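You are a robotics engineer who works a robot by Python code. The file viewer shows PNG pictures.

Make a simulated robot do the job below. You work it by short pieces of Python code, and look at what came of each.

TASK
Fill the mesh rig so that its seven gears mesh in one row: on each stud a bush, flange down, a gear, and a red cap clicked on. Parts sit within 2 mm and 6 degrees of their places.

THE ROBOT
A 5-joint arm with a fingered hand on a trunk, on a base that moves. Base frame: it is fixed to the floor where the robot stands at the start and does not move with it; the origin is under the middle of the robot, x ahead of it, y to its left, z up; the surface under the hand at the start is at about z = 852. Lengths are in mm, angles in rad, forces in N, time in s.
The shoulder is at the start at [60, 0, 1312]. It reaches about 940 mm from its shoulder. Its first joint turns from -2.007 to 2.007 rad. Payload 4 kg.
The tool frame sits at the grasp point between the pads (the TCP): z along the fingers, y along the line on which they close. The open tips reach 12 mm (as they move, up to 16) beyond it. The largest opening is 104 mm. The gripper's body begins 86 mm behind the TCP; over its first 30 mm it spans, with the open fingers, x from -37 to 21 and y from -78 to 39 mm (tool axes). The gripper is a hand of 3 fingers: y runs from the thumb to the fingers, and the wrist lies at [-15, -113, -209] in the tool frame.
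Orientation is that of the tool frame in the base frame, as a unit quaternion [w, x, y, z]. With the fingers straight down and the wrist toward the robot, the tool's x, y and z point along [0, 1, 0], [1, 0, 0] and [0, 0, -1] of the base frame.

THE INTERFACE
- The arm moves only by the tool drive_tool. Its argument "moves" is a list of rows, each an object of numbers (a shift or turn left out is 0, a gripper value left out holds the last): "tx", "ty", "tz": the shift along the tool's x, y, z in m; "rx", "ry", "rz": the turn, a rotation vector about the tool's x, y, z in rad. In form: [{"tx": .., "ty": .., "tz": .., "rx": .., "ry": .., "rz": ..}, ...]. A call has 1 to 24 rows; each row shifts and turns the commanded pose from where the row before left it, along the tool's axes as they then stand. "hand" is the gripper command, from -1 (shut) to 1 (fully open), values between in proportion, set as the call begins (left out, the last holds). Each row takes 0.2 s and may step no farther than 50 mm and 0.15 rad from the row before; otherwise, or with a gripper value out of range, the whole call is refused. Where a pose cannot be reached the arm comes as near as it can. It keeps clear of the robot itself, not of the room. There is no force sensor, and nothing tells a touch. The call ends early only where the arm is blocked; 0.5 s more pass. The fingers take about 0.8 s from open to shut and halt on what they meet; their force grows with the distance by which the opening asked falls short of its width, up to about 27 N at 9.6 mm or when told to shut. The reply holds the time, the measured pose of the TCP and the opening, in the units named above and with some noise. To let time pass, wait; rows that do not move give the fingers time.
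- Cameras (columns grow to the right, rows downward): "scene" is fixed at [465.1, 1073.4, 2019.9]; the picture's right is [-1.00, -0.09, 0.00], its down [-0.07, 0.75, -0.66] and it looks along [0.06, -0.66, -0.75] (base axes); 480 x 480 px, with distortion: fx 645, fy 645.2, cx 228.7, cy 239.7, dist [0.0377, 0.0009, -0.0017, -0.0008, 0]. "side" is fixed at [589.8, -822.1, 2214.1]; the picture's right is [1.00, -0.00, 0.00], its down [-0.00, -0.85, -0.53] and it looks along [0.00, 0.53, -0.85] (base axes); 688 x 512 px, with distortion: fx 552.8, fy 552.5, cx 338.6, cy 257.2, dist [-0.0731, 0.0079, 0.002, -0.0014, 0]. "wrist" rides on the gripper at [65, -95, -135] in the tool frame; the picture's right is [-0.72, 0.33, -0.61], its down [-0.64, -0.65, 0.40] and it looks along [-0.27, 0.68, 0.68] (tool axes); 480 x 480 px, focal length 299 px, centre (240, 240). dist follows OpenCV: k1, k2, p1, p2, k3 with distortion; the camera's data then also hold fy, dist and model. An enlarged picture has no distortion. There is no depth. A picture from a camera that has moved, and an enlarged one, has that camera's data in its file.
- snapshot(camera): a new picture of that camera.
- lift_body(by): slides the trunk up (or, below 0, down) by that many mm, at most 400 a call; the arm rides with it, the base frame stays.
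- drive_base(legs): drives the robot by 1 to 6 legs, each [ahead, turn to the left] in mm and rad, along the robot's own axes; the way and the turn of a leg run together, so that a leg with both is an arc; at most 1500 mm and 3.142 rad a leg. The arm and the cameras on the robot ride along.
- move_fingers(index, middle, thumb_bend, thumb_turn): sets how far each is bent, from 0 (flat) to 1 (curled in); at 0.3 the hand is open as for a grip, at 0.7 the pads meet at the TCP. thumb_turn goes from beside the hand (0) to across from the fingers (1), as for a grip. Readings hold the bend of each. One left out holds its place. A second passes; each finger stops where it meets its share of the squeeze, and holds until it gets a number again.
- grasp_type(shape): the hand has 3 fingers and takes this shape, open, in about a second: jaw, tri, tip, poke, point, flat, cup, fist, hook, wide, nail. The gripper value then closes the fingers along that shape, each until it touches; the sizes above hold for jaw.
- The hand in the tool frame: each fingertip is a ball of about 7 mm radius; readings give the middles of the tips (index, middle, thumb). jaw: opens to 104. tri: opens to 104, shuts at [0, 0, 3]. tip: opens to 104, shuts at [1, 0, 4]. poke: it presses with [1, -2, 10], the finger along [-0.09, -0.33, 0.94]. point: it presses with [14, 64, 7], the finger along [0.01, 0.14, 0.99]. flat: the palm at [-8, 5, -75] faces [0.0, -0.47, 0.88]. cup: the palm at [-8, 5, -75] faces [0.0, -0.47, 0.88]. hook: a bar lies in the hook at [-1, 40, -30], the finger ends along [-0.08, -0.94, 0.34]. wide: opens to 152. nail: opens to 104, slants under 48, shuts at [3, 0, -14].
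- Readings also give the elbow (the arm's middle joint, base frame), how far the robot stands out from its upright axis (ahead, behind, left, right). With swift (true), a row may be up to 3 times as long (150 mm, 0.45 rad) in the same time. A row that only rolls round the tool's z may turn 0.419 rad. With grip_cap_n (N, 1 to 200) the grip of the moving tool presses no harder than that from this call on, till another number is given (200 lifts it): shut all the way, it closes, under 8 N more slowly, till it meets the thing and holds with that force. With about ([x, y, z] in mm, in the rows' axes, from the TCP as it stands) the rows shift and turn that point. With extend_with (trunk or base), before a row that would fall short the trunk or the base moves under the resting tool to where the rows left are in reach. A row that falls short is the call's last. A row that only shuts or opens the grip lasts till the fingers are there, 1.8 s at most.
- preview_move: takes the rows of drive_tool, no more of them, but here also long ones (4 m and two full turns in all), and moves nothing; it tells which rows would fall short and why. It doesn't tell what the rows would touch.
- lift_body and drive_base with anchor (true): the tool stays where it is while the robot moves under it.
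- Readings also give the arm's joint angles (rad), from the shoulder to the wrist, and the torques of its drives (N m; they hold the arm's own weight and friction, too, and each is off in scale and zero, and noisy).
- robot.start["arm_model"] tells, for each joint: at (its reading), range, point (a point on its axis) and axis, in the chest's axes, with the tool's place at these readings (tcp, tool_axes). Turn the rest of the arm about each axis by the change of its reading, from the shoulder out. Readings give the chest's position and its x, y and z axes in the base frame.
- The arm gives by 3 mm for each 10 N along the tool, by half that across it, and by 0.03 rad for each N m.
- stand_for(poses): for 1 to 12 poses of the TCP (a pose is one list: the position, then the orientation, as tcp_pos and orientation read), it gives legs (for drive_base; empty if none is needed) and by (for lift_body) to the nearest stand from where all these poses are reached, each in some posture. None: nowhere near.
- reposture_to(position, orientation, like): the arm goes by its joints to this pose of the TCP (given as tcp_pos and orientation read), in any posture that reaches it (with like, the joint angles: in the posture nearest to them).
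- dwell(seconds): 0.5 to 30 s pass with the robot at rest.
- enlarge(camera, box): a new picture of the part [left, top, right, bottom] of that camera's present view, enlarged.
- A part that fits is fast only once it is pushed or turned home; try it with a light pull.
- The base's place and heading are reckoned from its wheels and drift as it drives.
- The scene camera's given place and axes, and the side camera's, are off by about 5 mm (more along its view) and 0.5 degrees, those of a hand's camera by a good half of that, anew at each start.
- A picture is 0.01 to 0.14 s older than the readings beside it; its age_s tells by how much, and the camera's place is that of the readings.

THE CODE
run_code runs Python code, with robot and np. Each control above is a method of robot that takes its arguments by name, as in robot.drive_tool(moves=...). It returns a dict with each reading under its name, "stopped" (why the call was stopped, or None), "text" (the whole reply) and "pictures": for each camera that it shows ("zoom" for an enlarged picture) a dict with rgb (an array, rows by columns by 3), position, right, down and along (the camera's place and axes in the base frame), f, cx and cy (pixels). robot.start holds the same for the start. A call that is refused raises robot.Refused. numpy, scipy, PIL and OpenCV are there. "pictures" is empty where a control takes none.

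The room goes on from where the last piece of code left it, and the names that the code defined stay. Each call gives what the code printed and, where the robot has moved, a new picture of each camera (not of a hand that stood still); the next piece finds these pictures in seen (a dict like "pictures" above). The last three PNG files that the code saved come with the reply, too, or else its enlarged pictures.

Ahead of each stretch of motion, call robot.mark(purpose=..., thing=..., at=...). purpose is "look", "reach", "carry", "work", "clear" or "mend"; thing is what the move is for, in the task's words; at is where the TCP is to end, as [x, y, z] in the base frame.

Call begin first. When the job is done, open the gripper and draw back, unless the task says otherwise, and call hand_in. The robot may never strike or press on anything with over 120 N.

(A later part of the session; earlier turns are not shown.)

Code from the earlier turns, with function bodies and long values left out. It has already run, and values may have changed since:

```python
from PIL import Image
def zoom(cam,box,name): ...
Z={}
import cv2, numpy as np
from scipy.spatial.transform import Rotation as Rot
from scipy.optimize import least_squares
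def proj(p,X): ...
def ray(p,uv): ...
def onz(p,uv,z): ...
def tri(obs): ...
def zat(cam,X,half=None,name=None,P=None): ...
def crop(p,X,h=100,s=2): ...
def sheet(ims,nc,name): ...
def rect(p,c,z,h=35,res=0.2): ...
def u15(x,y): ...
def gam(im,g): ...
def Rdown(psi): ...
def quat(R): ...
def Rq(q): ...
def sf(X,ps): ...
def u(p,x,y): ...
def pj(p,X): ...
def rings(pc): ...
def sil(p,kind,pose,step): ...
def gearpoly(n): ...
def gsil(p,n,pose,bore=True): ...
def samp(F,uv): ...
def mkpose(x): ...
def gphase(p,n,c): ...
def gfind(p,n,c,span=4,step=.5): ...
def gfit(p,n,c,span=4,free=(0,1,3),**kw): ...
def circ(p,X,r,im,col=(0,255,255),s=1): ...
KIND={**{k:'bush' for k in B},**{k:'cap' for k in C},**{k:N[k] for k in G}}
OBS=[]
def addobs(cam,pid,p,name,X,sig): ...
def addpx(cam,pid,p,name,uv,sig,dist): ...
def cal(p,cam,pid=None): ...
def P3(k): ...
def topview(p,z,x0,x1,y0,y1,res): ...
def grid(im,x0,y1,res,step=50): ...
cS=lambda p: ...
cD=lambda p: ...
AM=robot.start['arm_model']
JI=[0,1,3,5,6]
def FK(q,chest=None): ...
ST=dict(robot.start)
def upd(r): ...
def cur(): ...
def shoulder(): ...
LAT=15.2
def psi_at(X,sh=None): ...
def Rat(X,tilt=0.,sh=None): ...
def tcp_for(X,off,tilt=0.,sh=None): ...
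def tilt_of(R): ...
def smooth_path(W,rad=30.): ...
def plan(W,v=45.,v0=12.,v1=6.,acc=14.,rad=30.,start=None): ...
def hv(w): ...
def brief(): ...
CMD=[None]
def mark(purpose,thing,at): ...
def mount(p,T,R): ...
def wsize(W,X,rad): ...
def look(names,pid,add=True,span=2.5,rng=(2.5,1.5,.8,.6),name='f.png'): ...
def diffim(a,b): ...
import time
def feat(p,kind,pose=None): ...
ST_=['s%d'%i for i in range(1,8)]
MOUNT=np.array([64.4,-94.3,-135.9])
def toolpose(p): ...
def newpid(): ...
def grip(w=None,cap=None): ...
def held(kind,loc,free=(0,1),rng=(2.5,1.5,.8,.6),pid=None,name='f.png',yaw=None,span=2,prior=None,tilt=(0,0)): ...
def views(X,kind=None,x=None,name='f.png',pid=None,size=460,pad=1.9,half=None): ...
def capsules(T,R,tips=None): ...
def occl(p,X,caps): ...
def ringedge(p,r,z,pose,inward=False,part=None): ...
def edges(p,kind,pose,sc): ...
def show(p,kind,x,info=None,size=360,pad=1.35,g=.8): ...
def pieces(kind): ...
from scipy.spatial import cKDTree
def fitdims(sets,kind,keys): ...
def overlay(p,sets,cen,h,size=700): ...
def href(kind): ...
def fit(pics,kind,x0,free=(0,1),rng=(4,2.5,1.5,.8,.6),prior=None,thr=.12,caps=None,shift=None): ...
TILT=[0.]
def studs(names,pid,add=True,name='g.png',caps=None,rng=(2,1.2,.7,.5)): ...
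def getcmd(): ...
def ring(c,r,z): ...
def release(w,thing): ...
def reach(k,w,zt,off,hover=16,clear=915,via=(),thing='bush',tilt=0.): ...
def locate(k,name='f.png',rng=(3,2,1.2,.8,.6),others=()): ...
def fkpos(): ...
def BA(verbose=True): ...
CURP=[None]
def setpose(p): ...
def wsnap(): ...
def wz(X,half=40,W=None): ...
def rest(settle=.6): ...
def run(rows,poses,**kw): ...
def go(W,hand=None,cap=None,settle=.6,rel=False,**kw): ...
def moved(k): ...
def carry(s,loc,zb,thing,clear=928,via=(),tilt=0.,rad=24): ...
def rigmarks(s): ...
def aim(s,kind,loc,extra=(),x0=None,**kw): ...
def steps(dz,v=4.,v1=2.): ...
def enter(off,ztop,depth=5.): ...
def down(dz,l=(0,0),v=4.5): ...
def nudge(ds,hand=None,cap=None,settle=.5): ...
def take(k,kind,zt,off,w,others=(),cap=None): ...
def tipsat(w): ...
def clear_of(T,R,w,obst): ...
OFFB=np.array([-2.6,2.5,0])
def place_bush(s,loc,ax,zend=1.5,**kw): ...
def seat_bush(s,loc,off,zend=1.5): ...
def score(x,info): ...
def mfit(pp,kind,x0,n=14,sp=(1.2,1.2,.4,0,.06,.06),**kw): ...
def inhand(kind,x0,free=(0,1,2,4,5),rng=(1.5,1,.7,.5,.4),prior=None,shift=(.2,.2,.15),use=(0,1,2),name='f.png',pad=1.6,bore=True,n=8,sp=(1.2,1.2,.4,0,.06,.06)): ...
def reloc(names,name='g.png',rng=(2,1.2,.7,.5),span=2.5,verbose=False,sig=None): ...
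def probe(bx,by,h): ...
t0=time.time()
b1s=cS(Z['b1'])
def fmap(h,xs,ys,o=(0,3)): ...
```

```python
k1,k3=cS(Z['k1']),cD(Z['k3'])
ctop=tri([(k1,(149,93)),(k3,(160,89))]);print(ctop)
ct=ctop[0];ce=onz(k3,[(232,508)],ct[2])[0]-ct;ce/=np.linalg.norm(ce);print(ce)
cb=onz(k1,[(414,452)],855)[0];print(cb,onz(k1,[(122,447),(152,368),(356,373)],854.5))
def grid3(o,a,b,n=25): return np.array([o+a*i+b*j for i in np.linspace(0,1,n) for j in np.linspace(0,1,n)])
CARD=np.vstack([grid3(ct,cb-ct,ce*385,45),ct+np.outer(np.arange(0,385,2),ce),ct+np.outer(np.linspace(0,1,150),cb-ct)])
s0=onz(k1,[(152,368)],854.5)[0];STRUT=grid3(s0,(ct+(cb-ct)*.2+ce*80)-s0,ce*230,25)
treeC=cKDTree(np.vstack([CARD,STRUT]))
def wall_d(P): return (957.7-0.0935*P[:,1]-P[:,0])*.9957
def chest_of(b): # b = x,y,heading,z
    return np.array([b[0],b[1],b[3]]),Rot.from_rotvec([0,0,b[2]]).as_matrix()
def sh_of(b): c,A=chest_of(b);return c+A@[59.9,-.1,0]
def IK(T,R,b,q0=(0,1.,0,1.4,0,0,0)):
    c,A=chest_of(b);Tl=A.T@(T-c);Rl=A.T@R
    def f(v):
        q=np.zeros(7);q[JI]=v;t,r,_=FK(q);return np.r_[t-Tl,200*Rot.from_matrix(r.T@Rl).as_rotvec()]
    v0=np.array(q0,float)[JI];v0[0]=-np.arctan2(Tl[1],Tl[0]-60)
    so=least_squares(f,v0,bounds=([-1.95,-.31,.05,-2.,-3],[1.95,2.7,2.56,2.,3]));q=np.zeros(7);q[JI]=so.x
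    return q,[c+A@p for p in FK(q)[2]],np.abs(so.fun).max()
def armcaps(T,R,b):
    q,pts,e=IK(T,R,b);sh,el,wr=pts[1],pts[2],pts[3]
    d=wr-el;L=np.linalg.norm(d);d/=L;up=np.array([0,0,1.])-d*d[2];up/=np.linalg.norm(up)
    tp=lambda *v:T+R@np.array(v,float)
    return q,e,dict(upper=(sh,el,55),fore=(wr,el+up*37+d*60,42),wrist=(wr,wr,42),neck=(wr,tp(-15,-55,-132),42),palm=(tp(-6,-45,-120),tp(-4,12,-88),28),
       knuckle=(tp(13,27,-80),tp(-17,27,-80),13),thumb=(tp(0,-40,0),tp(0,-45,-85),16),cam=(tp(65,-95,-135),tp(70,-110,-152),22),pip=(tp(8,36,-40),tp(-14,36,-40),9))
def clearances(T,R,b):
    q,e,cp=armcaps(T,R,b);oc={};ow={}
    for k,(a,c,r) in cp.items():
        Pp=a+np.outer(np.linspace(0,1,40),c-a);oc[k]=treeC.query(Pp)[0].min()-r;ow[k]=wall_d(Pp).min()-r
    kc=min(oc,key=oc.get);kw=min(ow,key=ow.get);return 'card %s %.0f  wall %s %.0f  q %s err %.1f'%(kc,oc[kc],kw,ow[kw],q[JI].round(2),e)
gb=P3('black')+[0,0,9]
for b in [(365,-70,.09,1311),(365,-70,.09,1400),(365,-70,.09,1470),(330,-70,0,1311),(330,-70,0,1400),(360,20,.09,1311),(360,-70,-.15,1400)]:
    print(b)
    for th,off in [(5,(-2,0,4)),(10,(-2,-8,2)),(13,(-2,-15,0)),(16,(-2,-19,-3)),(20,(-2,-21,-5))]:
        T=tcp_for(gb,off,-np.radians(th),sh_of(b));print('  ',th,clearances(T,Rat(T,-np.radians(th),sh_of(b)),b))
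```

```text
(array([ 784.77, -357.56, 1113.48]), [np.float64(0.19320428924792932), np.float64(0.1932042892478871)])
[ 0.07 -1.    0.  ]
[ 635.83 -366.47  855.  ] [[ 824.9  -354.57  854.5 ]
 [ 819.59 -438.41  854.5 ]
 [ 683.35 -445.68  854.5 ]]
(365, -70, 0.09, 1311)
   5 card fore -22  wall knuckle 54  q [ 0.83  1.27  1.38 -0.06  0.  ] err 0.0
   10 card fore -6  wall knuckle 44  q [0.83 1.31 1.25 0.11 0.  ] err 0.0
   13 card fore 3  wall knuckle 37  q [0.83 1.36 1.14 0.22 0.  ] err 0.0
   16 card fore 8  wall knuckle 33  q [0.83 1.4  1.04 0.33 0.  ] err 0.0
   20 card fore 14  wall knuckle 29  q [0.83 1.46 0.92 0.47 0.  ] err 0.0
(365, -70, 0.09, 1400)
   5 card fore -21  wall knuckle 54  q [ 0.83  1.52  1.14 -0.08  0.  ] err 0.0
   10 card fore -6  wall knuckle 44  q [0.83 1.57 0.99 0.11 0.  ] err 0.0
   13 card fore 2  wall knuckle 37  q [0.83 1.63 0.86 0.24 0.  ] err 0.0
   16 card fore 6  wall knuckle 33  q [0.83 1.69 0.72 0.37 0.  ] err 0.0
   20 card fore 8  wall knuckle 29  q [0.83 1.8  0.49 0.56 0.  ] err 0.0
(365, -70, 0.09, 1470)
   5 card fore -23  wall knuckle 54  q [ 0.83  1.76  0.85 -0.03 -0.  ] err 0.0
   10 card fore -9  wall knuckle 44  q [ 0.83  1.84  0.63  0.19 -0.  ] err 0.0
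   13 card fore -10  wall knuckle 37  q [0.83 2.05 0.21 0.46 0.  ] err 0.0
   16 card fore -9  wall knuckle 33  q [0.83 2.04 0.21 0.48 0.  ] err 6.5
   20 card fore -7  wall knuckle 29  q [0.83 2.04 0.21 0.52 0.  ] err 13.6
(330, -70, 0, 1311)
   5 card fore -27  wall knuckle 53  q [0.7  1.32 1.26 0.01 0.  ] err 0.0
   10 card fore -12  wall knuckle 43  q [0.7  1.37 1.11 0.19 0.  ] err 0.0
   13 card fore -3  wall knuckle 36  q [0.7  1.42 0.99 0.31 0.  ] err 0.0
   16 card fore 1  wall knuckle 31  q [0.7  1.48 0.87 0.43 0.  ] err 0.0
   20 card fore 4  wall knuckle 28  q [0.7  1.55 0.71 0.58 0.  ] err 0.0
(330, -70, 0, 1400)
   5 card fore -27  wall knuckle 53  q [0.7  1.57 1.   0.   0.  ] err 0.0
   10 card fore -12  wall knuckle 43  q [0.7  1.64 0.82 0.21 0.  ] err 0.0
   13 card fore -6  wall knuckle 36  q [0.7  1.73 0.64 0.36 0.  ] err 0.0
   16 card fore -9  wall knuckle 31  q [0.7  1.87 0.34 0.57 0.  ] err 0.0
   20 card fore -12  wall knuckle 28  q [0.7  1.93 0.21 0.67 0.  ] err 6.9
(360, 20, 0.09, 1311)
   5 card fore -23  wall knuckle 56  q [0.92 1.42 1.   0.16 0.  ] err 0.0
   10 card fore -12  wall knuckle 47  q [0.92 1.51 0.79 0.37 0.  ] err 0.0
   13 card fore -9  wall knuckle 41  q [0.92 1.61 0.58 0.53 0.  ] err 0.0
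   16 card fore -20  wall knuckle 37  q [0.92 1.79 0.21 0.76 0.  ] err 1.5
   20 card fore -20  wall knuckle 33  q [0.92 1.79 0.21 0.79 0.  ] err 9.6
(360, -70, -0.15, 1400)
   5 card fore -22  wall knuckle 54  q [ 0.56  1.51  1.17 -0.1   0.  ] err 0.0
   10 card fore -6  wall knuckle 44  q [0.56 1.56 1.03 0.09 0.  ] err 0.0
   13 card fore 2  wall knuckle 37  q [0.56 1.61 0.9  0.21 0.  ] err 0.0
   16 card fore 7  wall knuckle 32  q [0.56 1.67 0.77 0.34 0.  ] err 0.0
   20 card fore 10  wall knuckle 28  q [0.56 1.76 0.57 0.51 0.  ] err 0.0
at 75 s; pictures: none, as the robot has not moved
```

```python
src=r'''
_A=np.array(AM['tool_axes']).T
AT=_A.T@np.array(AM['axis'][6]);AT=np.array([0,AT[1],AT[2]]);AT/=np.linalg.norm(AT)
WT=_A.T@(np.array(AM['point'][5])-AM['tcp']);WT[0]=-LAT
def Rloc(tilt,roll): return Rot.from_rotvec([-tilt,0,0]).as_matrix()@Rot.from_rotvec(AT*roll).as_matrix()
def psi_at(X,sh=None,tilt=0.,roll=0.):
    sh=shoulder() if sh is None else sh;d=np.array(X[:2])-sh[:2];lat=-(Rloc(tilt,roll)@WT)[0]
    return np.arctan2(d[1],d[0])-np.arcsin(lat/np.hypot(*d))
def Rat(X,tilt=0.,sh=None,roll=0.): return Rdown(psi_at(X,sh,tilt,roll))@Rloc(tilt,roll)
def tcp_for(X,off,tilt=0.,sh=None,roll=0.):
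    T=np.array(X,float)
    for i in range(6): T=np.array(X,float)-Rat(T,tilt,sh,roll)@np.array(off,float)
    return T
from scipy.optimize import brentq
def level_tilt(roll,line): return brentq(lambda t:((Rdown(0)@Rloc(t,roll))@np.array(line,float))[2],-.6,1.2)
'''
exec(src);print(AT,WT)
line=np.array([6.2,42,1.]);off=np.array([3.1,0,3.5])
for b in [(340,215,.09,1160),(340,215,.09,1200),(340,150,.09,1200),(345,100,.09,1200),(345,150,.09,1250),(300,150,.09,1160),(300,200,.09,1130)]:
    print(b)
    for ro in (-30,-40,-50,-60):
        ro=np.radians(ro);tl=level_tilt(ro,line);T=tcp_for(gb,off,tl,sh_of(b),ro);R=Rat(T,tl,sh_of(b),ro)
        camz=(T+R@MOUNT)[2]-gb[2]
        print('  roll %.0f tilt %.1f side %.0f camz %.0f yaw %.0f'%(np.degrees(ro),np.degrees(tl),np.degrees(np.arcsin(R[2,0])),camz,np.degrees(np.arctan2(*(R@line)[1::-1]))),clearances(T,R,b))
```

```text
[0.  0.6 0.8] [ -15.2  -113.49 -209.23]
(340, 215, 0.09, 1160)
  roll -30 tilt 8.7 side -21 camz 101 yaw -23 card fore 9  wall knuckle 48  q [ 1.04  1.62  0.21  0.44 -0.52] err 14.9
  roll -40 tilt 13.8 side -30 camz 81 yaw -16 card fore 18  wall knuckle 46  q [ 1.03  1.64  0.21  0.37 -0.7 ] err 7.5
  roll -50 tilt 20.8 side -40 camz 55 yaw -10 card thumb 25  wall knuckle 47  q [ 1.02  1.55  0.44  0.14 -0.87] err 0.0
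  roll -60 tilt 29.9 side -53 camz 21 yaw -5 card thumb 23  wall knuckle 50  q [ 1.01  1.48  0.7  -0.2  -1.05] err 0.0
(340, 215, 0.09, 1200)
  roll -30 tilt 8.7 side -21 camz 101 yaw -23 card fore 9  wall knuckle 48  q [ 1.04  1.68  0.21  0.37 -0.52] err 19.5
  roll -40 tilt 13.8 side -30 camz 81 yaw -16 card fore 19  wall knuckle 46  q [ 1.03  1.7   0.21  0.3  -0.7 ] err 12.5
  roll -50 tilt 20.8 side -40 camz 55 yaw -10 card thumb 25  wall knuckle 47  q [ 1.02  1.73  0.21  0.18 -0.87] err 3.3
  roll -60 tilt 29.9 side -53 camz 21 yaw -5 card thumb 23  wall knuckle 50  q [ 1.01  1.62  0.53 -0.18 -1.05] err 0.0
(340, 150, 0.09, 1200)
  roll -30 tilt 8.7 side -21 camz 101 yaw -21 card fore -10  wall knuckle 49  q [ 0.99  1.46  0.64  0.25 -0.52] err 0.0
  roll -40 tilt 13.8 side -30 camz 81 yaw -13 card fore 2  wall knuckle 48  q [ 0.98  1.4   0.8   0.05 -0.7 ] err 0.0
  roll -50 tilt 20.8 side -40 camz 55 yaw -7 card fore 18  wall knuckle 50  q [ 0.97  1.37  0.94 -0.18 -0.87] err 0.0
  roll -60 tilt 29.9 side -53 camz 21 yaw -2 card thumb 23  wall pip 53  q [ 0.96  1.39  1.04 -0.45 -1.05] err 0.0
(345, 100, 0.09, 1200)
  roll -30 tilt 8.7 side -21 camz 101 yaw -19 card fore -20  wall knuckle 50  q [ 0.95  1.28  1.02  0.04 -0.52] err 0.0
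  roll -40 tilt 13.8 side -30 camz 81 yaw -11 card fore -7  wall knuckle 49  q [ 0.94  1.26  1.12 -0.12 -0.7 ] err 0.0
  roll -50 tilt 20.8 side -40 camz 55 yaw -5 card fore 10  wall knuckle 52  q [ 0.94  1.25  1.21 -0.33 -0.87] err 0.0
  roll -60 tilt 29.9 side -53 camz 21 yaw 0 card thumb 23  wall pip 54  q [ 0.93  1.28  1.28 -0.59 -1.05] err 0.0
(345, 150, 0.09, 1250)
  roll -30 tilt 8.7 side -21 camz 101 yaw -21 card fore -9  wall knuckle 49  q [ 0.99  1.61  0.48  0.25 -0.52] err 0.0
  roll -40 tilt 13.8 side -30 camz 81 yaw -14 card fore 2  wall knuckle 48  q [ 0.98  1.54  0.68  0.04 -0.7 ] err 0.0
  roll -50 tilt 20.8 side -40 camz 55 yaw -7 card fore 19  wall knuckle 50  q [ 0.98  1.5   0.83 -0.2  -0.87] err 0.0
  roll -60 tilt 29.9 side -53 camz 21 yaw -2 card thumb 23  wall pip 53  q [ 0.97  1.52  0.91 -0.46 -1.05] err 0.0
(300, 150, 0.09, 1160)
  roll -30 tilt 8.7 side -21 camz 101 yaw -18 card fore -11  wall knuckle 50  q [ 0.95  1.61  0.21  0.51 -0.52] err 1.1
  roll -40 tilt 13.8 side -30 camz 81 yaw -11 card fore -2  wall knuckle 49  q [ 0.94  1.44  0.6   0.22 -0.7 ] err 0.0
  roll -50 tilt 20.8 side -40 camz 55 yaw -5 card fore 14  wall knuckle 52  q [ 0.93  1.37  0.81 -0.05 -0.87] err 0.0
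  roll -60 tilt 29.9 side -53 camz 21 yaw 0 card thumb 23  wall pip 54  q [ 0.93  1.36  0.94 -0.33 -1.05] err 0.0
(300, 200, 0.09, 1130)
  roll -30 tilt 8.7 side -21 camz 101 yaw -21 card fore 3  wall knuckle 49  q [ 0.99  1.58  0.21  0.46 -0.52] err 18.4
  roll -40 tilt 13.8 side -30 camz 81 yaw -13 card fore 12  wall knuckle 48  q [ 0.98  1.6   0.21  0.39 -0.7 ] err 11.2
  roll -50 tilt 20.8 side -40 camz 55 yaw -7 card fore 24  wall knuckle 50  q [ 0.97  1.62  0.21  0.29 -0.87] err 1.3
  roll -60 tilt 29.9 side -53 camz 21 yaw -2 card thumb 23  wall pip 53  q [ 0.97  1.46  0.64 -0.13 -1.05] err 0.0
at 75 s; pictures: none, as the robot has not moved
```

```python
src=r'''
DRIFT=[np.zeros(3)] # world = Rz(th)*reckoned + (dx,dy)
def Rz(a): return Rot.from_rotvec([0,0,a]).as_matrix()
def toW(T,R=None):
    d=DRIFT[0];T2=Rz(d[2])@np.array(T,float)+[d[0],d[1],0];return T2 if R is None else (T2,Rz(d[2])@R)
def cur(): return toW(ST['tcp_pos'],Rq(ST['orientation']))
def chestW(): return toW(ST['chest position'],np.array(ST['chest axes']).T)
def shoulder(): c,A=chestW();return c+A@[59.9,-.1,0]
def baseW(): c,A=chestW();return np.array([c[0],c[1],np.arctan2(A[1,0],A[0,0]),c[2]])
def fkpos(): c,A=chestW();return A@FK(ST['joint angles'])[0]+c
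_getcmd=getcmd
def getcmd(): CMD[0]=toW(*_getcmd());return CMD[0]
ROLL=[0.]
def plan(W,v=45.,v0=12.,v1=6.,acc=14.,rad=30.,start=None,sh=None,t0=None):
    """W: waypoints x,y,z,tilt,roll"""
    T0,R0=start;WW=[np.r_[T0,t0 or (TILT[0],ROLL[0])]]+[np.array(w,float) for w in W]
    Pth=smooth_path(WW,rad);sh=shoulder() if sh is None else sh
    s=np.r_[0,np.cumsum(np.linalg.norm(np.diff(Pth*[1,1,1,330,330],axis=0),axis=1))]
    sd=np.linspace(0,s[-1],240);D=np.array([np.interp(sd,s,Pth[:,k]) for k in range(5)]).T
    Rs=Rot.from_matrix([Rat(x[:3],x[3],sh,x[4]) for x in D]);ds=np.maximum(np.linalg.norm(np.diff(D[:,:3],axis=0),axis=1),(Rs[:-1].inv()*Rs[1:]).magnitude()*330)+1e-6;sd=np.r_[0,np.cumsum(ds)];L=sd[-1]
    vv=np.minimum(v,np.minimum(np.sqrt(v0**2+2*acc*sd),np.sqrt(v1**2+1.4*acc*(L-sd))))
    tt=np.r_[0,np.cumsum(ds/(.5*(vv[1:]+vv[:-1])))];n=max(1,int(np.ceil(tt[-1])))
    Q=np.array([np.interp(np.linspace(0,tt[-1],n+1)[1:],tt,D[:,k]) for k in range(5)]).T
    rows=[];T,R=T0,R0;poses=[]
    for q in Q:
        R2=Rat(q[:3],q[3],sh,q[4]);dt=R.T@(q[:3]-T)/1000;dr=Rot.from_matrix(R.T@R2).as_rotvec()
        rows.append(dict(zip(('tx','ty','tz','rx','ry','rz'),map(float,np.r_[dt,dr]))));T,R=q[:3],R2;poses.append((T,R))
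    return rows,poses
def full(W,b=0.):
    out=[];tl,ro=TILT[0],ROLL[0]
    for w in W:
        if len(w)>3: tl=w[3]
        if len(w)>4: ro=w[4]
        out.append(np.r_[np.array(w[:3],float)+b,tl,ro])
    return out
def prev(W,**kw):
    rows,poses=plan(full(W),start=CMD[0],**kw);print(len(rows),'rows:',robot.preview_move(moves=rows[:24])['text'].split('\n')[0]);return rows,poses
def go(W,hand=None,cap=None,settle=.6,rel=False,**kw):
    if CMD[0] is None: getcmd()
    W2=full(W,(CMD[0][0]-rest(0)[0])*float(rel));rows,poses=plan(W2,start=CMD[0],**kw);a={};TILT[0],ROLL[0]=W2[-1][3:5]
    if hand is not None: a['hand']=hv(hand)
    if cap is not None: a['grip_cap_n']=cap
    r=run(rows,poses,**a);T,R=rest(settle)
    print(len(rows),'rows; cmd',T,'read-cmd',cur()[0]-T,'fk-cmd',fkpos()-T,'w',ST['width'],'t',ST['time_s']);return r
def nudge(ds,hand=None,cap=None,settle=.5):
    if CMD[0] is None: getcmd()
    T,R=CMD[0];rows=[];poses=[]
    for d in ds:
        T2=T+np.array(d[:3],float)
        if len(d)>3: TILT[0]+=d[3]
        if len(d)>4: ROLL[0]+=d[4]
        R2=Rat(T2,TILT[0],None,ROLL[0]);rows.append(dict(zip(('tx','ty','tz','rx','ry','rz'),map(float,np.r_[R.T@(T2-T)/1000,Rot.from_matrix(R.T@R2).as_rotvec()]))));T,R=T2,R2;poses.append((T,R))
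    a={}
    if hand is not None: a['hand']=hv(hand)
    if cap is not None: a['grip_cap_n']=cap
    r=run(rows,poses,**a);time.sleep(settle);print(len(rows),'rows; cmd',T,'fk-cmd',fkpos()-T,'w',ST['width'],'torq',[ST['joint torques'][i] for i in(0,1,3,5)],'t',ST['time_s']);return r
def simlegs(b,legs,n=12):
    x,y,h=b[:3];out=[]
    for a,t in legs:
        for i in range(n):
            x+=a/n*np.cos(h+t/n/2)*np.sinc(t/n/2/np.pi);y+=a/n*np.sin(h+t/n/2)*np.sinc(t/n/2/np.pi);h+=t/n;out.append((x,y,h))
    return np.array(out)
LEGS_T=np.array([[335,-410],[340,585.]])
def basecheck(P):
    """least gaps: base to table legs, column to the table's edge, column to the side table"""
    g1=min(np.linalg.norm(P[:,:2]-l,axis=1).min() for l in LEGS_T)-300;g2=g3=1e9
    for cx,cy in((-48,150),(-48,-150),(-215,150),(-215,-150)):
        X=P[:,0]+cx*np.cos(P[:,2])-cy*np.sin(P[:,2]);Y=P[:,1]+cx*np.sin(P[:,2])+cy*np.cos(P[:,2])
        g2=min(g2,(354-.0935*Y-X).min());g3=min(g3,(Y+390+.0935*(372-X)).min())
    return np.round([g1,g2,g3])
def rel2w(b,r,az,z): s=sh_of(np.r_[b[:3],1311]);return np.array([s[0]+r*np.cos(b[2]+az),s[1]+r*np.sin(b[2]+az),z])
def w2rel(b,X): d=np.array(X[:2])-sh_of(np.r_[b[:3],1311])[:2];return np.hypot(*d),(np.arctan2(d[1],d[0])-b[2]+np.pi)%(2*np.pi)-np.pi
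'''
exec(src)
b0=baseW();legs=[[163.7,-1.379],[60,0]];Pb=simlegs(b0,legs);print(b0,Pb[-1],basecheck(Pb))
bR=np.r_[Pb[-1],1311];Tb2=tcp_for(P3('b2')+[0,0,17],OFFB,0,sh_of(bR));rr,az=w2rel(bR,Tb2);print(rr,np.degrees(az),np.degrees(psi_at(Tb2,sh_of(bR))))
print(clear_of(Tb2,Rat(Tb2,0,sh_of(bR)),18,[(np.array([418.5,-230.5]),10,864.5),(np.array([424,-290]),10,864.5)]))
T,R=rest(0);Tp=rel2w(b0,rr,az,935)
rows,poses=prev([[T[0],T[1],935,0],Tp,rel2w(b0,rr,az,869)])
```

```text
[   0.     0.7    0.  1311.3] [ 128.   -154.25   -1.38] [ 29.  95. 286.]
293.22239570662964 71.8136694970296 -10.157169484165864
[-1.7, 15.2]
14 rows: would fall short: row 9, 10, 11, 12, 13 (row 9: the arm would meet the robot's body; short by 17.0 mm and 0.017 rad; the last pose is in reach with the trunk moved by 100.0 mm; with extend_with the robot looks for a place from which the rows are in reach)
at 75 s; pictures: scene, wrist, side
```

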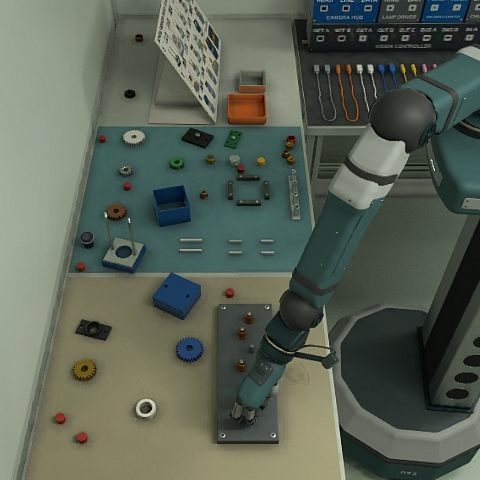

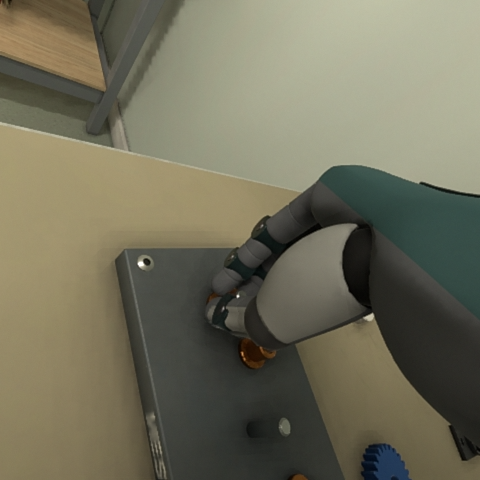

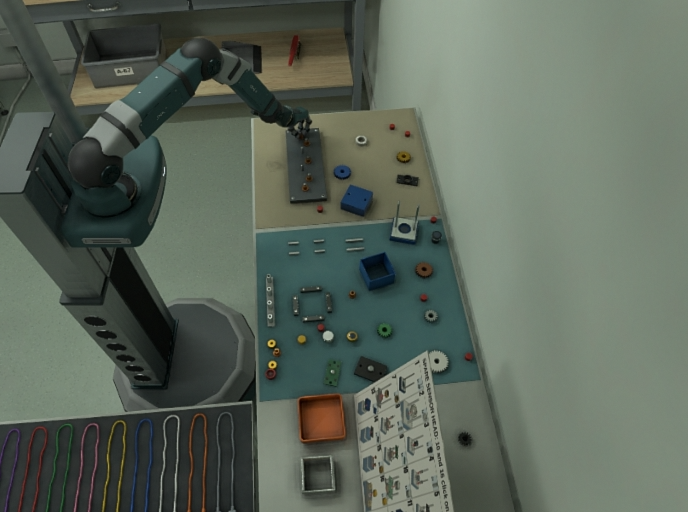

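```python
knobs=[(np.array([418.5,-230.5]),10,864.5),(np.array([424,-290]),10,864.5)]
for legs in ([[75,-1.5],[190,0]],[[60,-1.5],[215,0]],[[45,-1.52],[240,0]]):
    Pb=simlegs(b0,legs);bR=np.r_[Pb[-1],1311];Tb2=tcp_for(P3('b2')+[0,0,17],OFFB,0,sh_of(bR));rr,az=w2rel(bR,Tb2)
    print(Pb[-1],basecheck(Pb),rr,np.degrees(az),np.degrees(psi_at(Tb2,sh_of(bR))),clear_of(Tb2,Rat(Tb2,0,sh_of(bR)),18,knobs))
legs=[[60,-1.5],[215,0]];Pb=simlegs(b0,legs);bR=np.r_[Pb[-1],1311];Tb2=tcp_for(P3('b2')+[0,0,17],OFFB,0,sh_of(bR));rr,az=w2rel(bR,Tb2)
Tp=rel2w(b0,rr,az,925);print(Tp)
rows,poses=prev([[T[0],T[1],935,0],Tp,rel2w(b0,rr,az,869)])
```

```text
[  63.36 -235.27   -1.5 ] [ 23. 153. 228.] 364.7858360013863 92.96576058861258 4.645442235258838 [3.1, 19.3]
[  55.16 -250.92   -1.5 ] [ 22. 162. 214.] 375.01588182530185 95.17055104172303 6.915414032512759 [3.8, 20.0]
[  41.81 -267.08   -1.52] [ 26. 167. 196.] 392.12053841820205 98.30394118122804 9.004268747131695 [4.5, 19.5]
[ 26.03 374.1  925.  ]
15 rows: every row is in reach
at 75 s; pictures: scene, wrist, side
```

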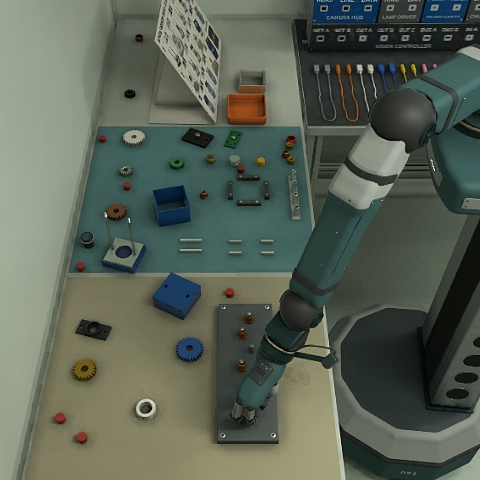

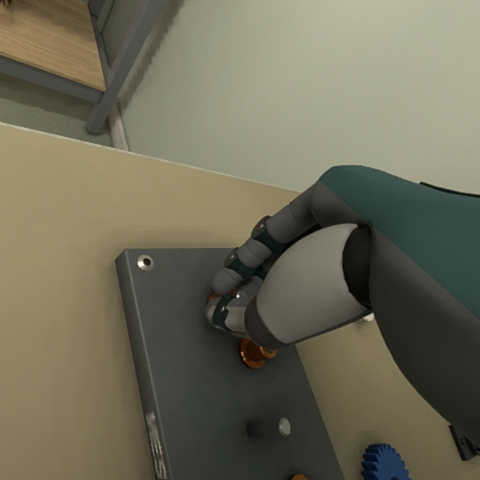

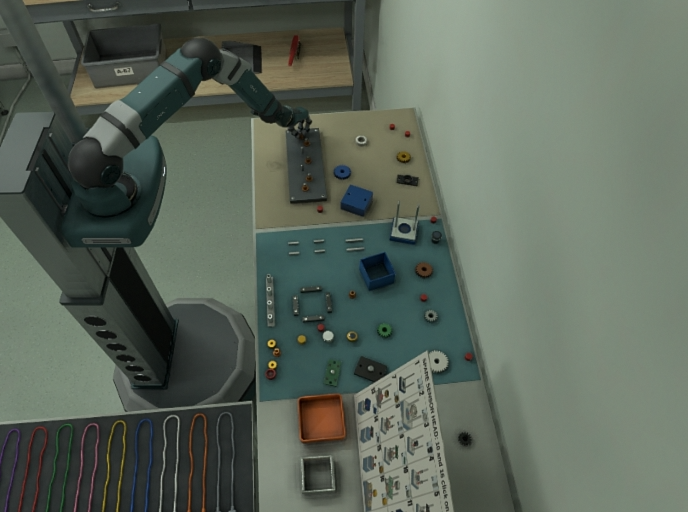

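```python
legs=[[52,-1.5],[215,0]];Pb=simlegs(b0,legs);bR=np.r_[Pb[-1],1311];Tb2=tcp_for(P3('b2')+[0,0,17],OFFB,0,sh_of(bR));rr,az=w2rel(bR,Tb2)
print(Pb[-1],basecheck(Pb),np.degrees(psi_at(Tb2,sh_of(bR))))
T,R=rest(0);mark('clear','bush',T+[0,0,40]);grip(20,200)
Tp=rel2w(b0,rr,az,930);mark('reach','bush',Tb2)
go([[T[0],T[1],935,0],Tp],rad=25)
ps=cS(zat('scene',P3('s4')+[0,0,10],half=62));Image.fromarray(ps['rgb']).resize((900,900),Image.BICUBIC).save('f.png')
```

```text
[  49.84 -245.97   -1.5 ] [ 29. 167. 219.] 6.081157969947749
grip w 20.9 [0.62, 0.61, 0.62, 1.0] [[6.5, 17.9, 3.5], [-11.2, 17.5, 3.5], [-0.3, -17.6, 3.0]] t 76.0 None
14 rows; cmd [ 31.31 379.09 930.  ] read-cmd [ 1.59 -0.09 -1.5 ] fk-cmd [ 1.84  0.32 -0.85] w 20.9 t 79.4
at 79 s; pictures: scene, wrist, side, f.png
```

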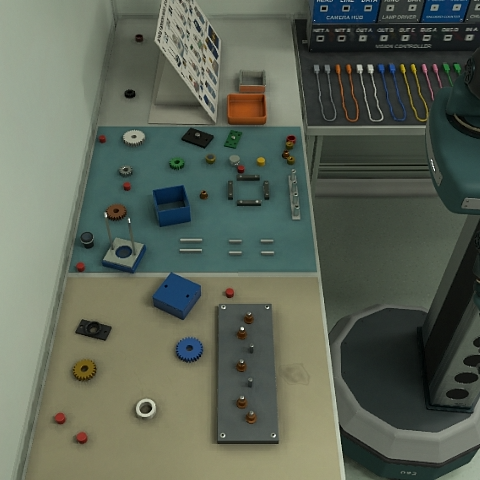

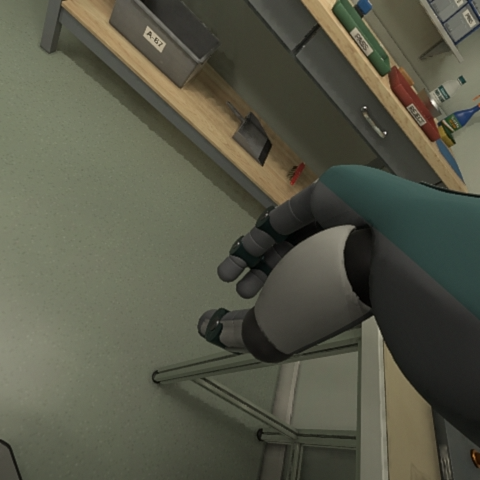

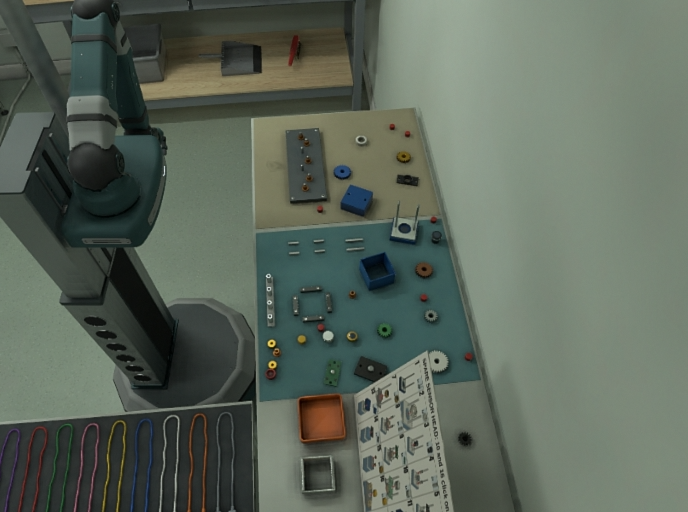

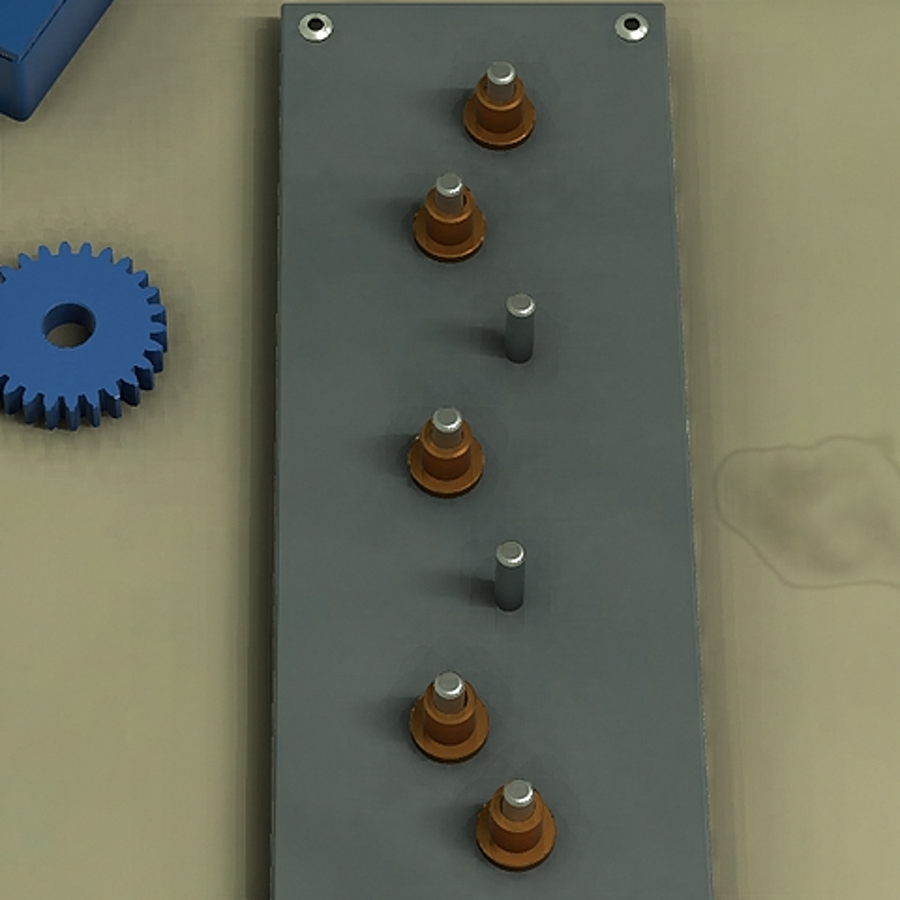

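```python
Wc=cal(wsnap(),'wrist');print(onz(Wc,[(156,377),(261,435)],0))
print('bench',onz(Wc,[(48,52)],0))
src=r'''
def drive(legs,**kw):
    b=baseW();Pb=simlegs(b,legs);c0,A0=chestW();Tr,Rr=CMD[0] if CMD[0] else getcmd();rel=(A0.T@(Tr-c0),A0.T@Rr)
    r=upd(robot.drive_base(legs=[[float(a),float(t)] for a,t in legs],**kw));CURP[0]=None;time.sleep(.4)
    c,A=chestW();getcmd()
    print('stopped',r['stopped'],'t',ST['time_s'],'base',baseW(),'wanted',Pb[-1],'odo',ST['robot x, y, heading'],'cmd',CMD[0][0],'cmd-rode',CMD[0][0]-(c+A@rel[0]),'fk-cmd',fkpos()-CMD[0][0]);return r
'''
exec(src)
r=drive(legs);print(r['text'])
```

```text
[[333.26 599.35   0.  ]
 [836.6  649.56   0.  ]]
bench [[-844.41 1408.37    0.  ]]
stopped None t 85.0 base [  55.4  -259.     -1.49 1311.3 ] wanted [  49.79 -246.28   -1.5 ] odo [52.7, -256.0, -1.49] cmd [ 434.73 -259.68  929.54] cmd-rode [-0.6  -1.41 -0.43] fk-cmd [ 0.78 -1.19 -0.66]
time_s: 85.0
tcp_pos: [435.9, -260.4, 931.0]
orientation: [0.001, 0.665, 0.747, 0.0]
width: 20.9
shape: jaw
bend: [0.62, 0.62, 0.62, 1.0]
fingertips: [[5.6, 17.1, 4.1], [-11.0, 17.0, 3.6], [-0.3, -17.6, 3.0]]
joint angles: [-1.6, 0.897, 0.0, 2.414, 0.0, -0.817, -0.005]
joint torques: [-1.6, -15.61, 1.42, 1.55, 0.07, -0.69, -0.16]
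elbow: [345.5, -283.9, 1496.9]
trunk travel left (down, up): [-825.0, 165.0]
robot x, y, heading: [52.7, -256.0, -1.49]
stands out: [286.0, 286.0, 435.0, 326.0]
chest position: [55.4, -259.0, 1311.3]
chest axes: [[0.0833, -0.9965, -0.0009], [0.9965, 0.0833, -0.0002], [0.0003, -0.0009, 1.0]]
at 85 s; pictures: scene, wrist, side
```

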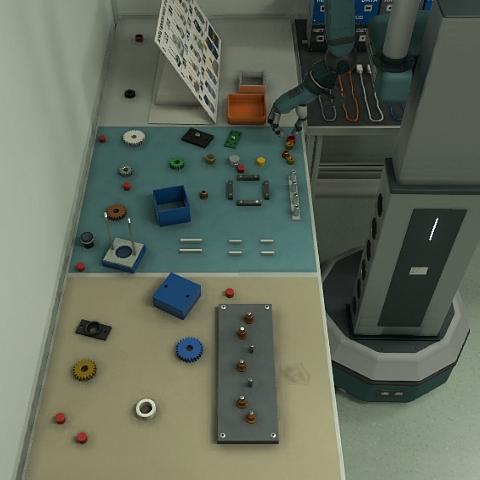

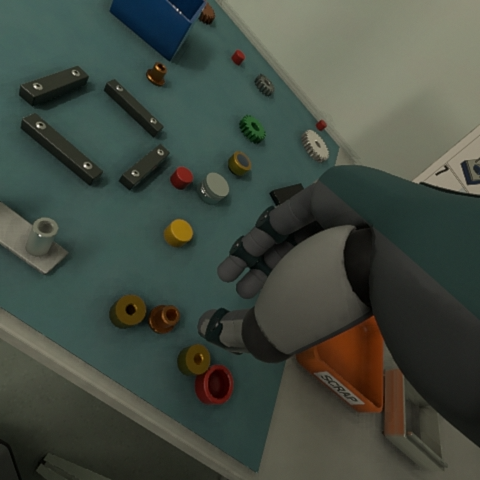

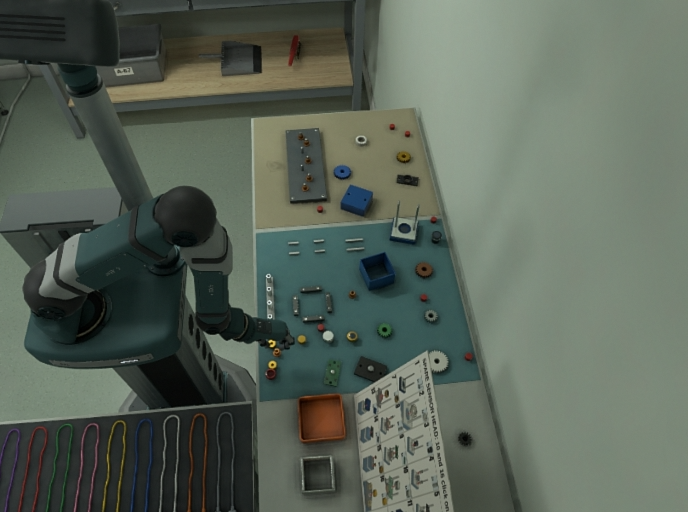

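```python
src=r'''
def hidden(uv,k): return (uv[0]>250 and 170<uv[1]<345+max(0,uv[0]-380)) or (uv[0]>215 and 215<uv[1]<335 and k[0]=='s')
def applydrift(dx,dy,th,c):
    """correct the reckoned frame: turn by th about c, then shift"""
    d=DRIFT[0];c=np.r_[c[:2],0];t=Rz(th)@(np.r_[d[:2],0]-c)+c+[dx,dy,0];DRIFT[0]=np.array([t[0],t[1],d[2]+th])
    T,R=CMD[0];CMD[0]=(Rz(th)@(T-c)+c+[dx,dy,0],Rz(th)@R);CURP[0]=None
def coarse(names,span=24,tspan=.035):
    """match colour blobs in the whole hand-camera picture"""
    W=wsnap();Wc=cal(W,'wrist');a=cv2.GaussianBlur(W['rgb'].astype('f'),(0,0),1.2);r,g,b=a[...,0],a[...,1],a[...,2];S_=r+g+b+30
    def cmap(k):
        kind=KIND[k]
        if kind=='bush': return np.clip((r-.5*(g+b))/S_*4,0,.6)/.6*(g>.38*r)
        if kind=='cap': return np.clip((r-g)/S_*3,0,.7)/.7*(g<.45*r)
        if kind=='studtop': m=a.mean(2);return np.clip((m/cv2.GaussianBlur(m,(0,0),9)-1)*3,0,1)*(np.abs(r-b)<.22*m)
        col=np.array(GCOL[k],float);n=a/(a.sum(2,keepdims=True)+5);return np.exp(-((n-col/col.sum())**2).sum(2)/.05**2)*(np.abs(np.log((a.sum(2)+5)/col.sum()))<.45)
    c0=shoulder();items=[]
    for k in names:
        X=P3(k)+[0,0,href(KIND[k])];uv=pj(Wc,X)[0];z=(X-Wc['position'])@Wc['along']
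        if z<30 or (uv<5).any() or (uv>475).any() or hidden(uv,k): continue
        rad={'bush':8,'cap':8,'studtop':3}.get(KIND[k]) or KIND[k]*.8;s=Wc['f']*rad/z
        M=cmap(k).astype('f');items.append((X,cv2.GaussianBlur(M,(0,0),s*.55)-.6*cv2.GaussianBlur(M,(0,0),s*1.4)))
    g_=np.arange(-span,span+.1,1.);DX,DY=[v.ravel() for v in np.meshgrid(g_,g_)];best=(-9,);T=CMD[0][0]
    for th in np.arange(-tspan,tspan+1e-6,.005):
        sc=-(th/.03)**2*.01-(DX**2+DY**2)/20**2*.01
        for X,M in items: sc=sc+samp(M,pj(Wc,(Rz(-th)@(X-T)+T)-np.c_[DX,DY,0*DX]@Rz(-th).T))
        j=sc.argmax()
        if sc[j]>best[0]: best=(sc[j],DX[j],DY[j],th)
    print('coarse',np.round(best,3),len(items));applydrift(best[1],best[2],best[3],T)
GCOL=dict(green=(40,100,48),blue=(45,80,130),yellow=(130,100,30),brown=(105,62,38),white=(150,145,128),grey=(110,115,105),black=(25,25,25))
def absorb():
    """put the level part of the measured offset into the drift"""
    T0,R0=CMD[0];T,R=rest(0);pid=CURP[0];th=Rot.from_matrix(R@R0.T).as_rotvec()[2];d=T-T0
    applydrift(d[0],d[1],th,T0);print('drift',DRIFT[0][:2],np.degrees(DRIFT[0][2]).round(2),'base',baseW())
def refind(names,do_coarse=True,**kw):
    if do_coarse: coarse(names)
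    n=len(OBS);o=reloc(names,sig=[3,3,3,10,10,10],rng=(3,2,1.2,.7,.5),span=3,**kw)
    if o:
        absorb();del OBS[n:];o=reloc(names,**kw)
    return o
'''
exec(src)
o=refind(['b2','c4','b6','green','white','c2','c1','grey'])
```

```text
coarse [ 3.82  0.    0.   -0.01] 8
b2 [ 2.1 -0. ]; c4 [1.8 0.3]; b6 [2.5 0.1]; green [3.1 0.3]; white [4.  0.2]; c2 [3.6 0.5]; c1 [4.6 0.3] BAD; grey [3.9 0.6]
true-cmd [-2.14  0.08  0.44] [0.15 0.   0.05] fk-cmd [ 0.77 -1.2  -0.66]
drift [-0.59  2.65] -0.34 base [  53.27 -256.67   -1.49 1311.3 ]
b2 [-0.   0.1]; c4 [-0.1  0.1]; b6 [0.5 0.1]; green [1.  0.1]; white [ 1.8 -0.1]; c2 [1.6 0.3]; c1 [ 2.3 -0. ] BAD; grey [1.8 0.2]
true-cmd [-0.04 -0.    0.14] [ 0.08  0.01 -0.  ] fk-cmd [ 0.77 -1.2  -0.66]
at 85 s; pictures: g.png
```

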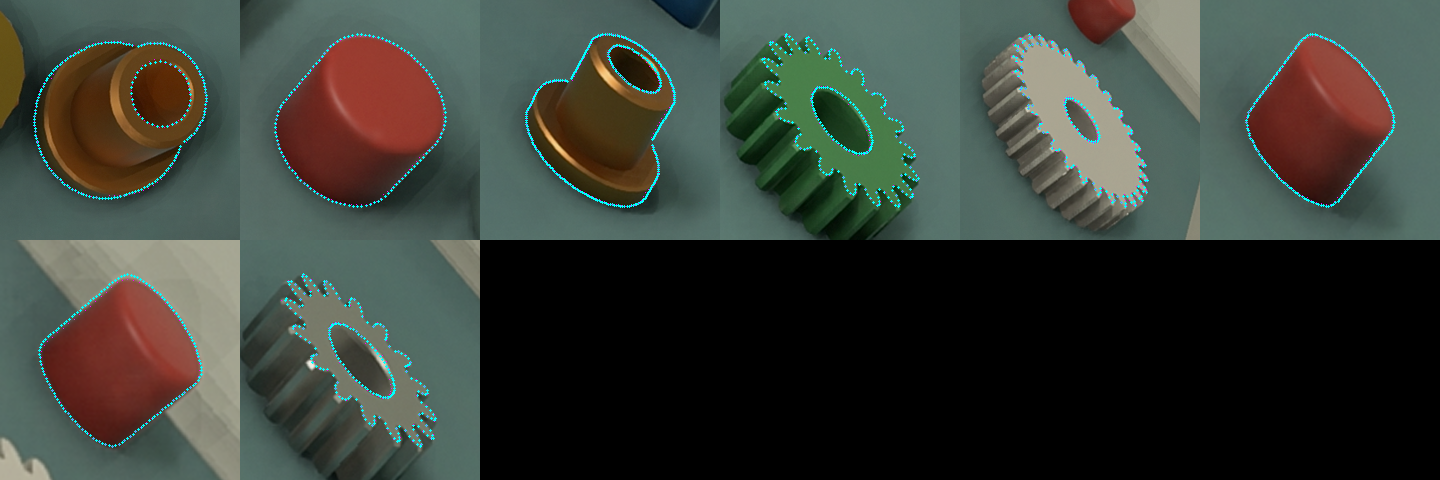

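```python
OFFB=np.array([-2.2,2.3,0])
Tg=tcp_for(P3('b2')+[0,0,17],OFFB);print(clear_of(Tg,Rat(Tg),18,knobs))
mark('reach','bush',Tg)
go([Tg+[0,0,35],Tg+[0,0,17]],hand=18,v1=4,rad=15)
xb=take('b2','bush',17,OFFB,5.,others=['c4','b6'])
if xb is not None: xx,loc,ax,pp=inhand('bush',xb,prior={2:(xb[2]+.3,.3)})
```

```text
[4.4, 19.5]
3 rows; cmd [ 429.61 -250.87  886.31] read-cmd [-0.39  0.37 -0.91] fk-cmd [-0.47 -0.12 -1.49] w 18.3 t 86.0
b2 [ 1.2 -1.2]; c4 [ 2.1 -0.2]; b6 [3.5 1.2]
true-cmd [-0.33  0.44 -1.05] [0.13 0.02 0.08] fk-cmd [-0.47 -0.12 -1.49]
3 rows; cmd [ 429.94 -251.32  869.62] read-cmd [ 0.97 -0.19 -0.52] fk-cmd [-1.01 -0.5  -0.2 ] w 18.3 t 87.0
grip w 5.5 [0.7, 0.67, 0.67, 1.0] [[6.2, 7.6, 3.5], [-12.5, 11.3, 5.1], [-0.6, -11.0, 3.5]] t 87.9 None
c4 [ 0.2 -1.2]; b6 [ 1.  -1.2]
true-cmd [ 0.08  0.77 -0.05] [ 0.05 -0.   -0.14] fk-cmd [-0.56 -0.45  0.06]
world [ 431.39 -253.18  852.62] ang [0.   1.78 2.07] loc [-2.79  1.03 16.96] axis(tool) [-2.04  1.77] [34, 53, 38, 72, 53, 26] 0.077 [ 0.05  0.12 -0.06  0.08  0.07 -0.06] scores [154, 154, 154, 154]
at 88 s; pictures: scene, wrist, side, g.png, f.png
```

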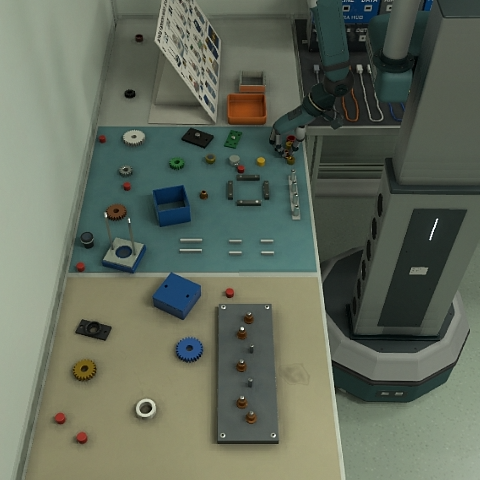

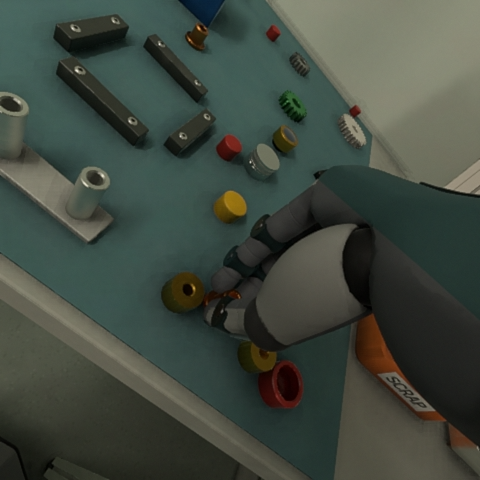

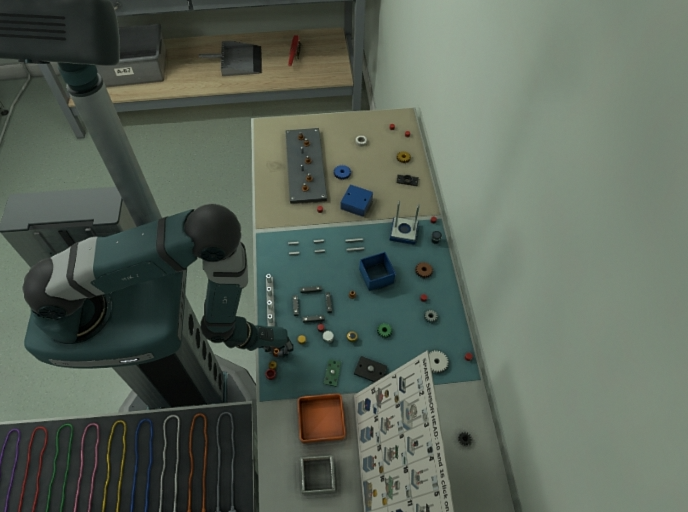

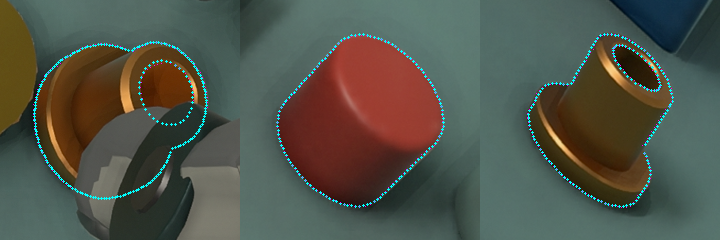

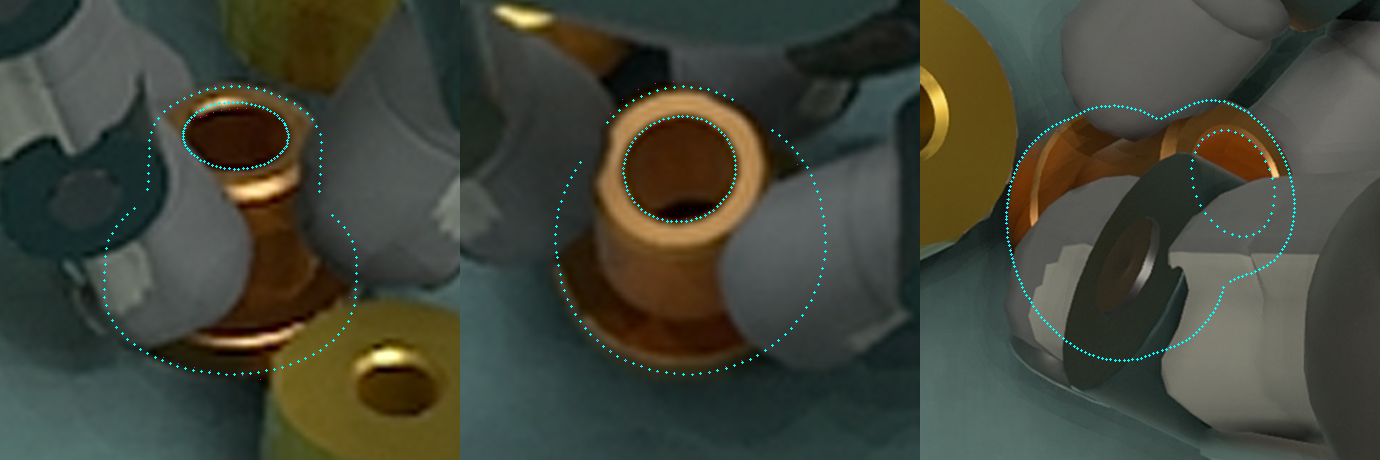

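```python
Rl=baseW();dist=-(335-Rl[1])/abs(np.sin(Rl[2]));legs=[[dist,0]];Pb=simlegs(Rl,legs);bL=np.r_[Pb[-1],1311];print(Pb[-1],basecheck(Pb))
for s in('s3','s5'):
    Ts=tcp_for(P3(s)+[0,0,1.5],loc,0,sh_of(bL));print(s,np.degrees(psi_at(Ts,sh_of(bL))),w2rel(bL,Ts),clear_of(Ts,Rat(Ts,0,sh_of(bL)),20,[(P3(k),4,P3(k)[2]+26) for k in ST_ if k!=s]))
Tb=tcp_for(P3('b6')+[0,0,17],OFFB,0,sh_of(bL));print('b6',np.degrees(psi_at(Tb,sh_of(bL))),w2rel(bL,Tb))
Ts=tcp_for(P3('s3')+[0,0,26+18],loc,0,sh_of(bL));rr,az=w2rel(bL,Ts);Tp=rel2w(Rl,rr,az,Ts[2]+3);print(Tp)
T,R=rest(0);mark('carry','bush',tcp_for(P3('s3'),loc,0,sh_of(bL)))
go([[T[0],T[1],Tp[2]],Tp],rad=25)
T,R=rest(0);print(ST['fingertips'])
xx,loc,ax,pp=inhand('bush',T+R@loc,shift=(.7,.7,.05),prior={2:((T+R@loc)[2],.7)})
```

```text
[  6.43 335.    -1.49] [ 51. 162. 259.]
s3 10.037022774937286 (np.float64(477.6753181717932), np.float64(1.7000430286945551)) [59.8, 20.7, 13.6, 55.9, 92.1, 99.0]
s5 18.930854821402267 (np.float64(496.2643631156452), np.float64(1.8540771584214637)) [99.0, 99.0, 62.3, 24.5, 12.2, 46.2]
b6 -30.726017735954187 (np.float64(714.3244002173572), np.float64(0.9780480623224257))
[ 524.51 -217.52  932.19]
6 rows; cmd [ 524.51 -217.52  932.19] read-cmd [-0.69  0.65  1.91] fk-cmd [-0.86  0.32  2.23] w 7.3 t 89.6
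[[6.2, 7.6, 3.5], [-11.4, 10.1, 4.7], [1.5, -11.2, 3.4]]
world [ 525.47 -220.8   915.91] ang [0.   0.18 1.03] loc [-3.4   0.38 16.28] axis(tool) [-0.36  0.99] [51, 68, 51, 72, 32, 16] 0.105 [-0.24 -0.59  0.18 -1.04  0.    0.  ] scores [148, 148, 148, 148]
at 90 s; pictures: scene, wrist, side, f.png
```

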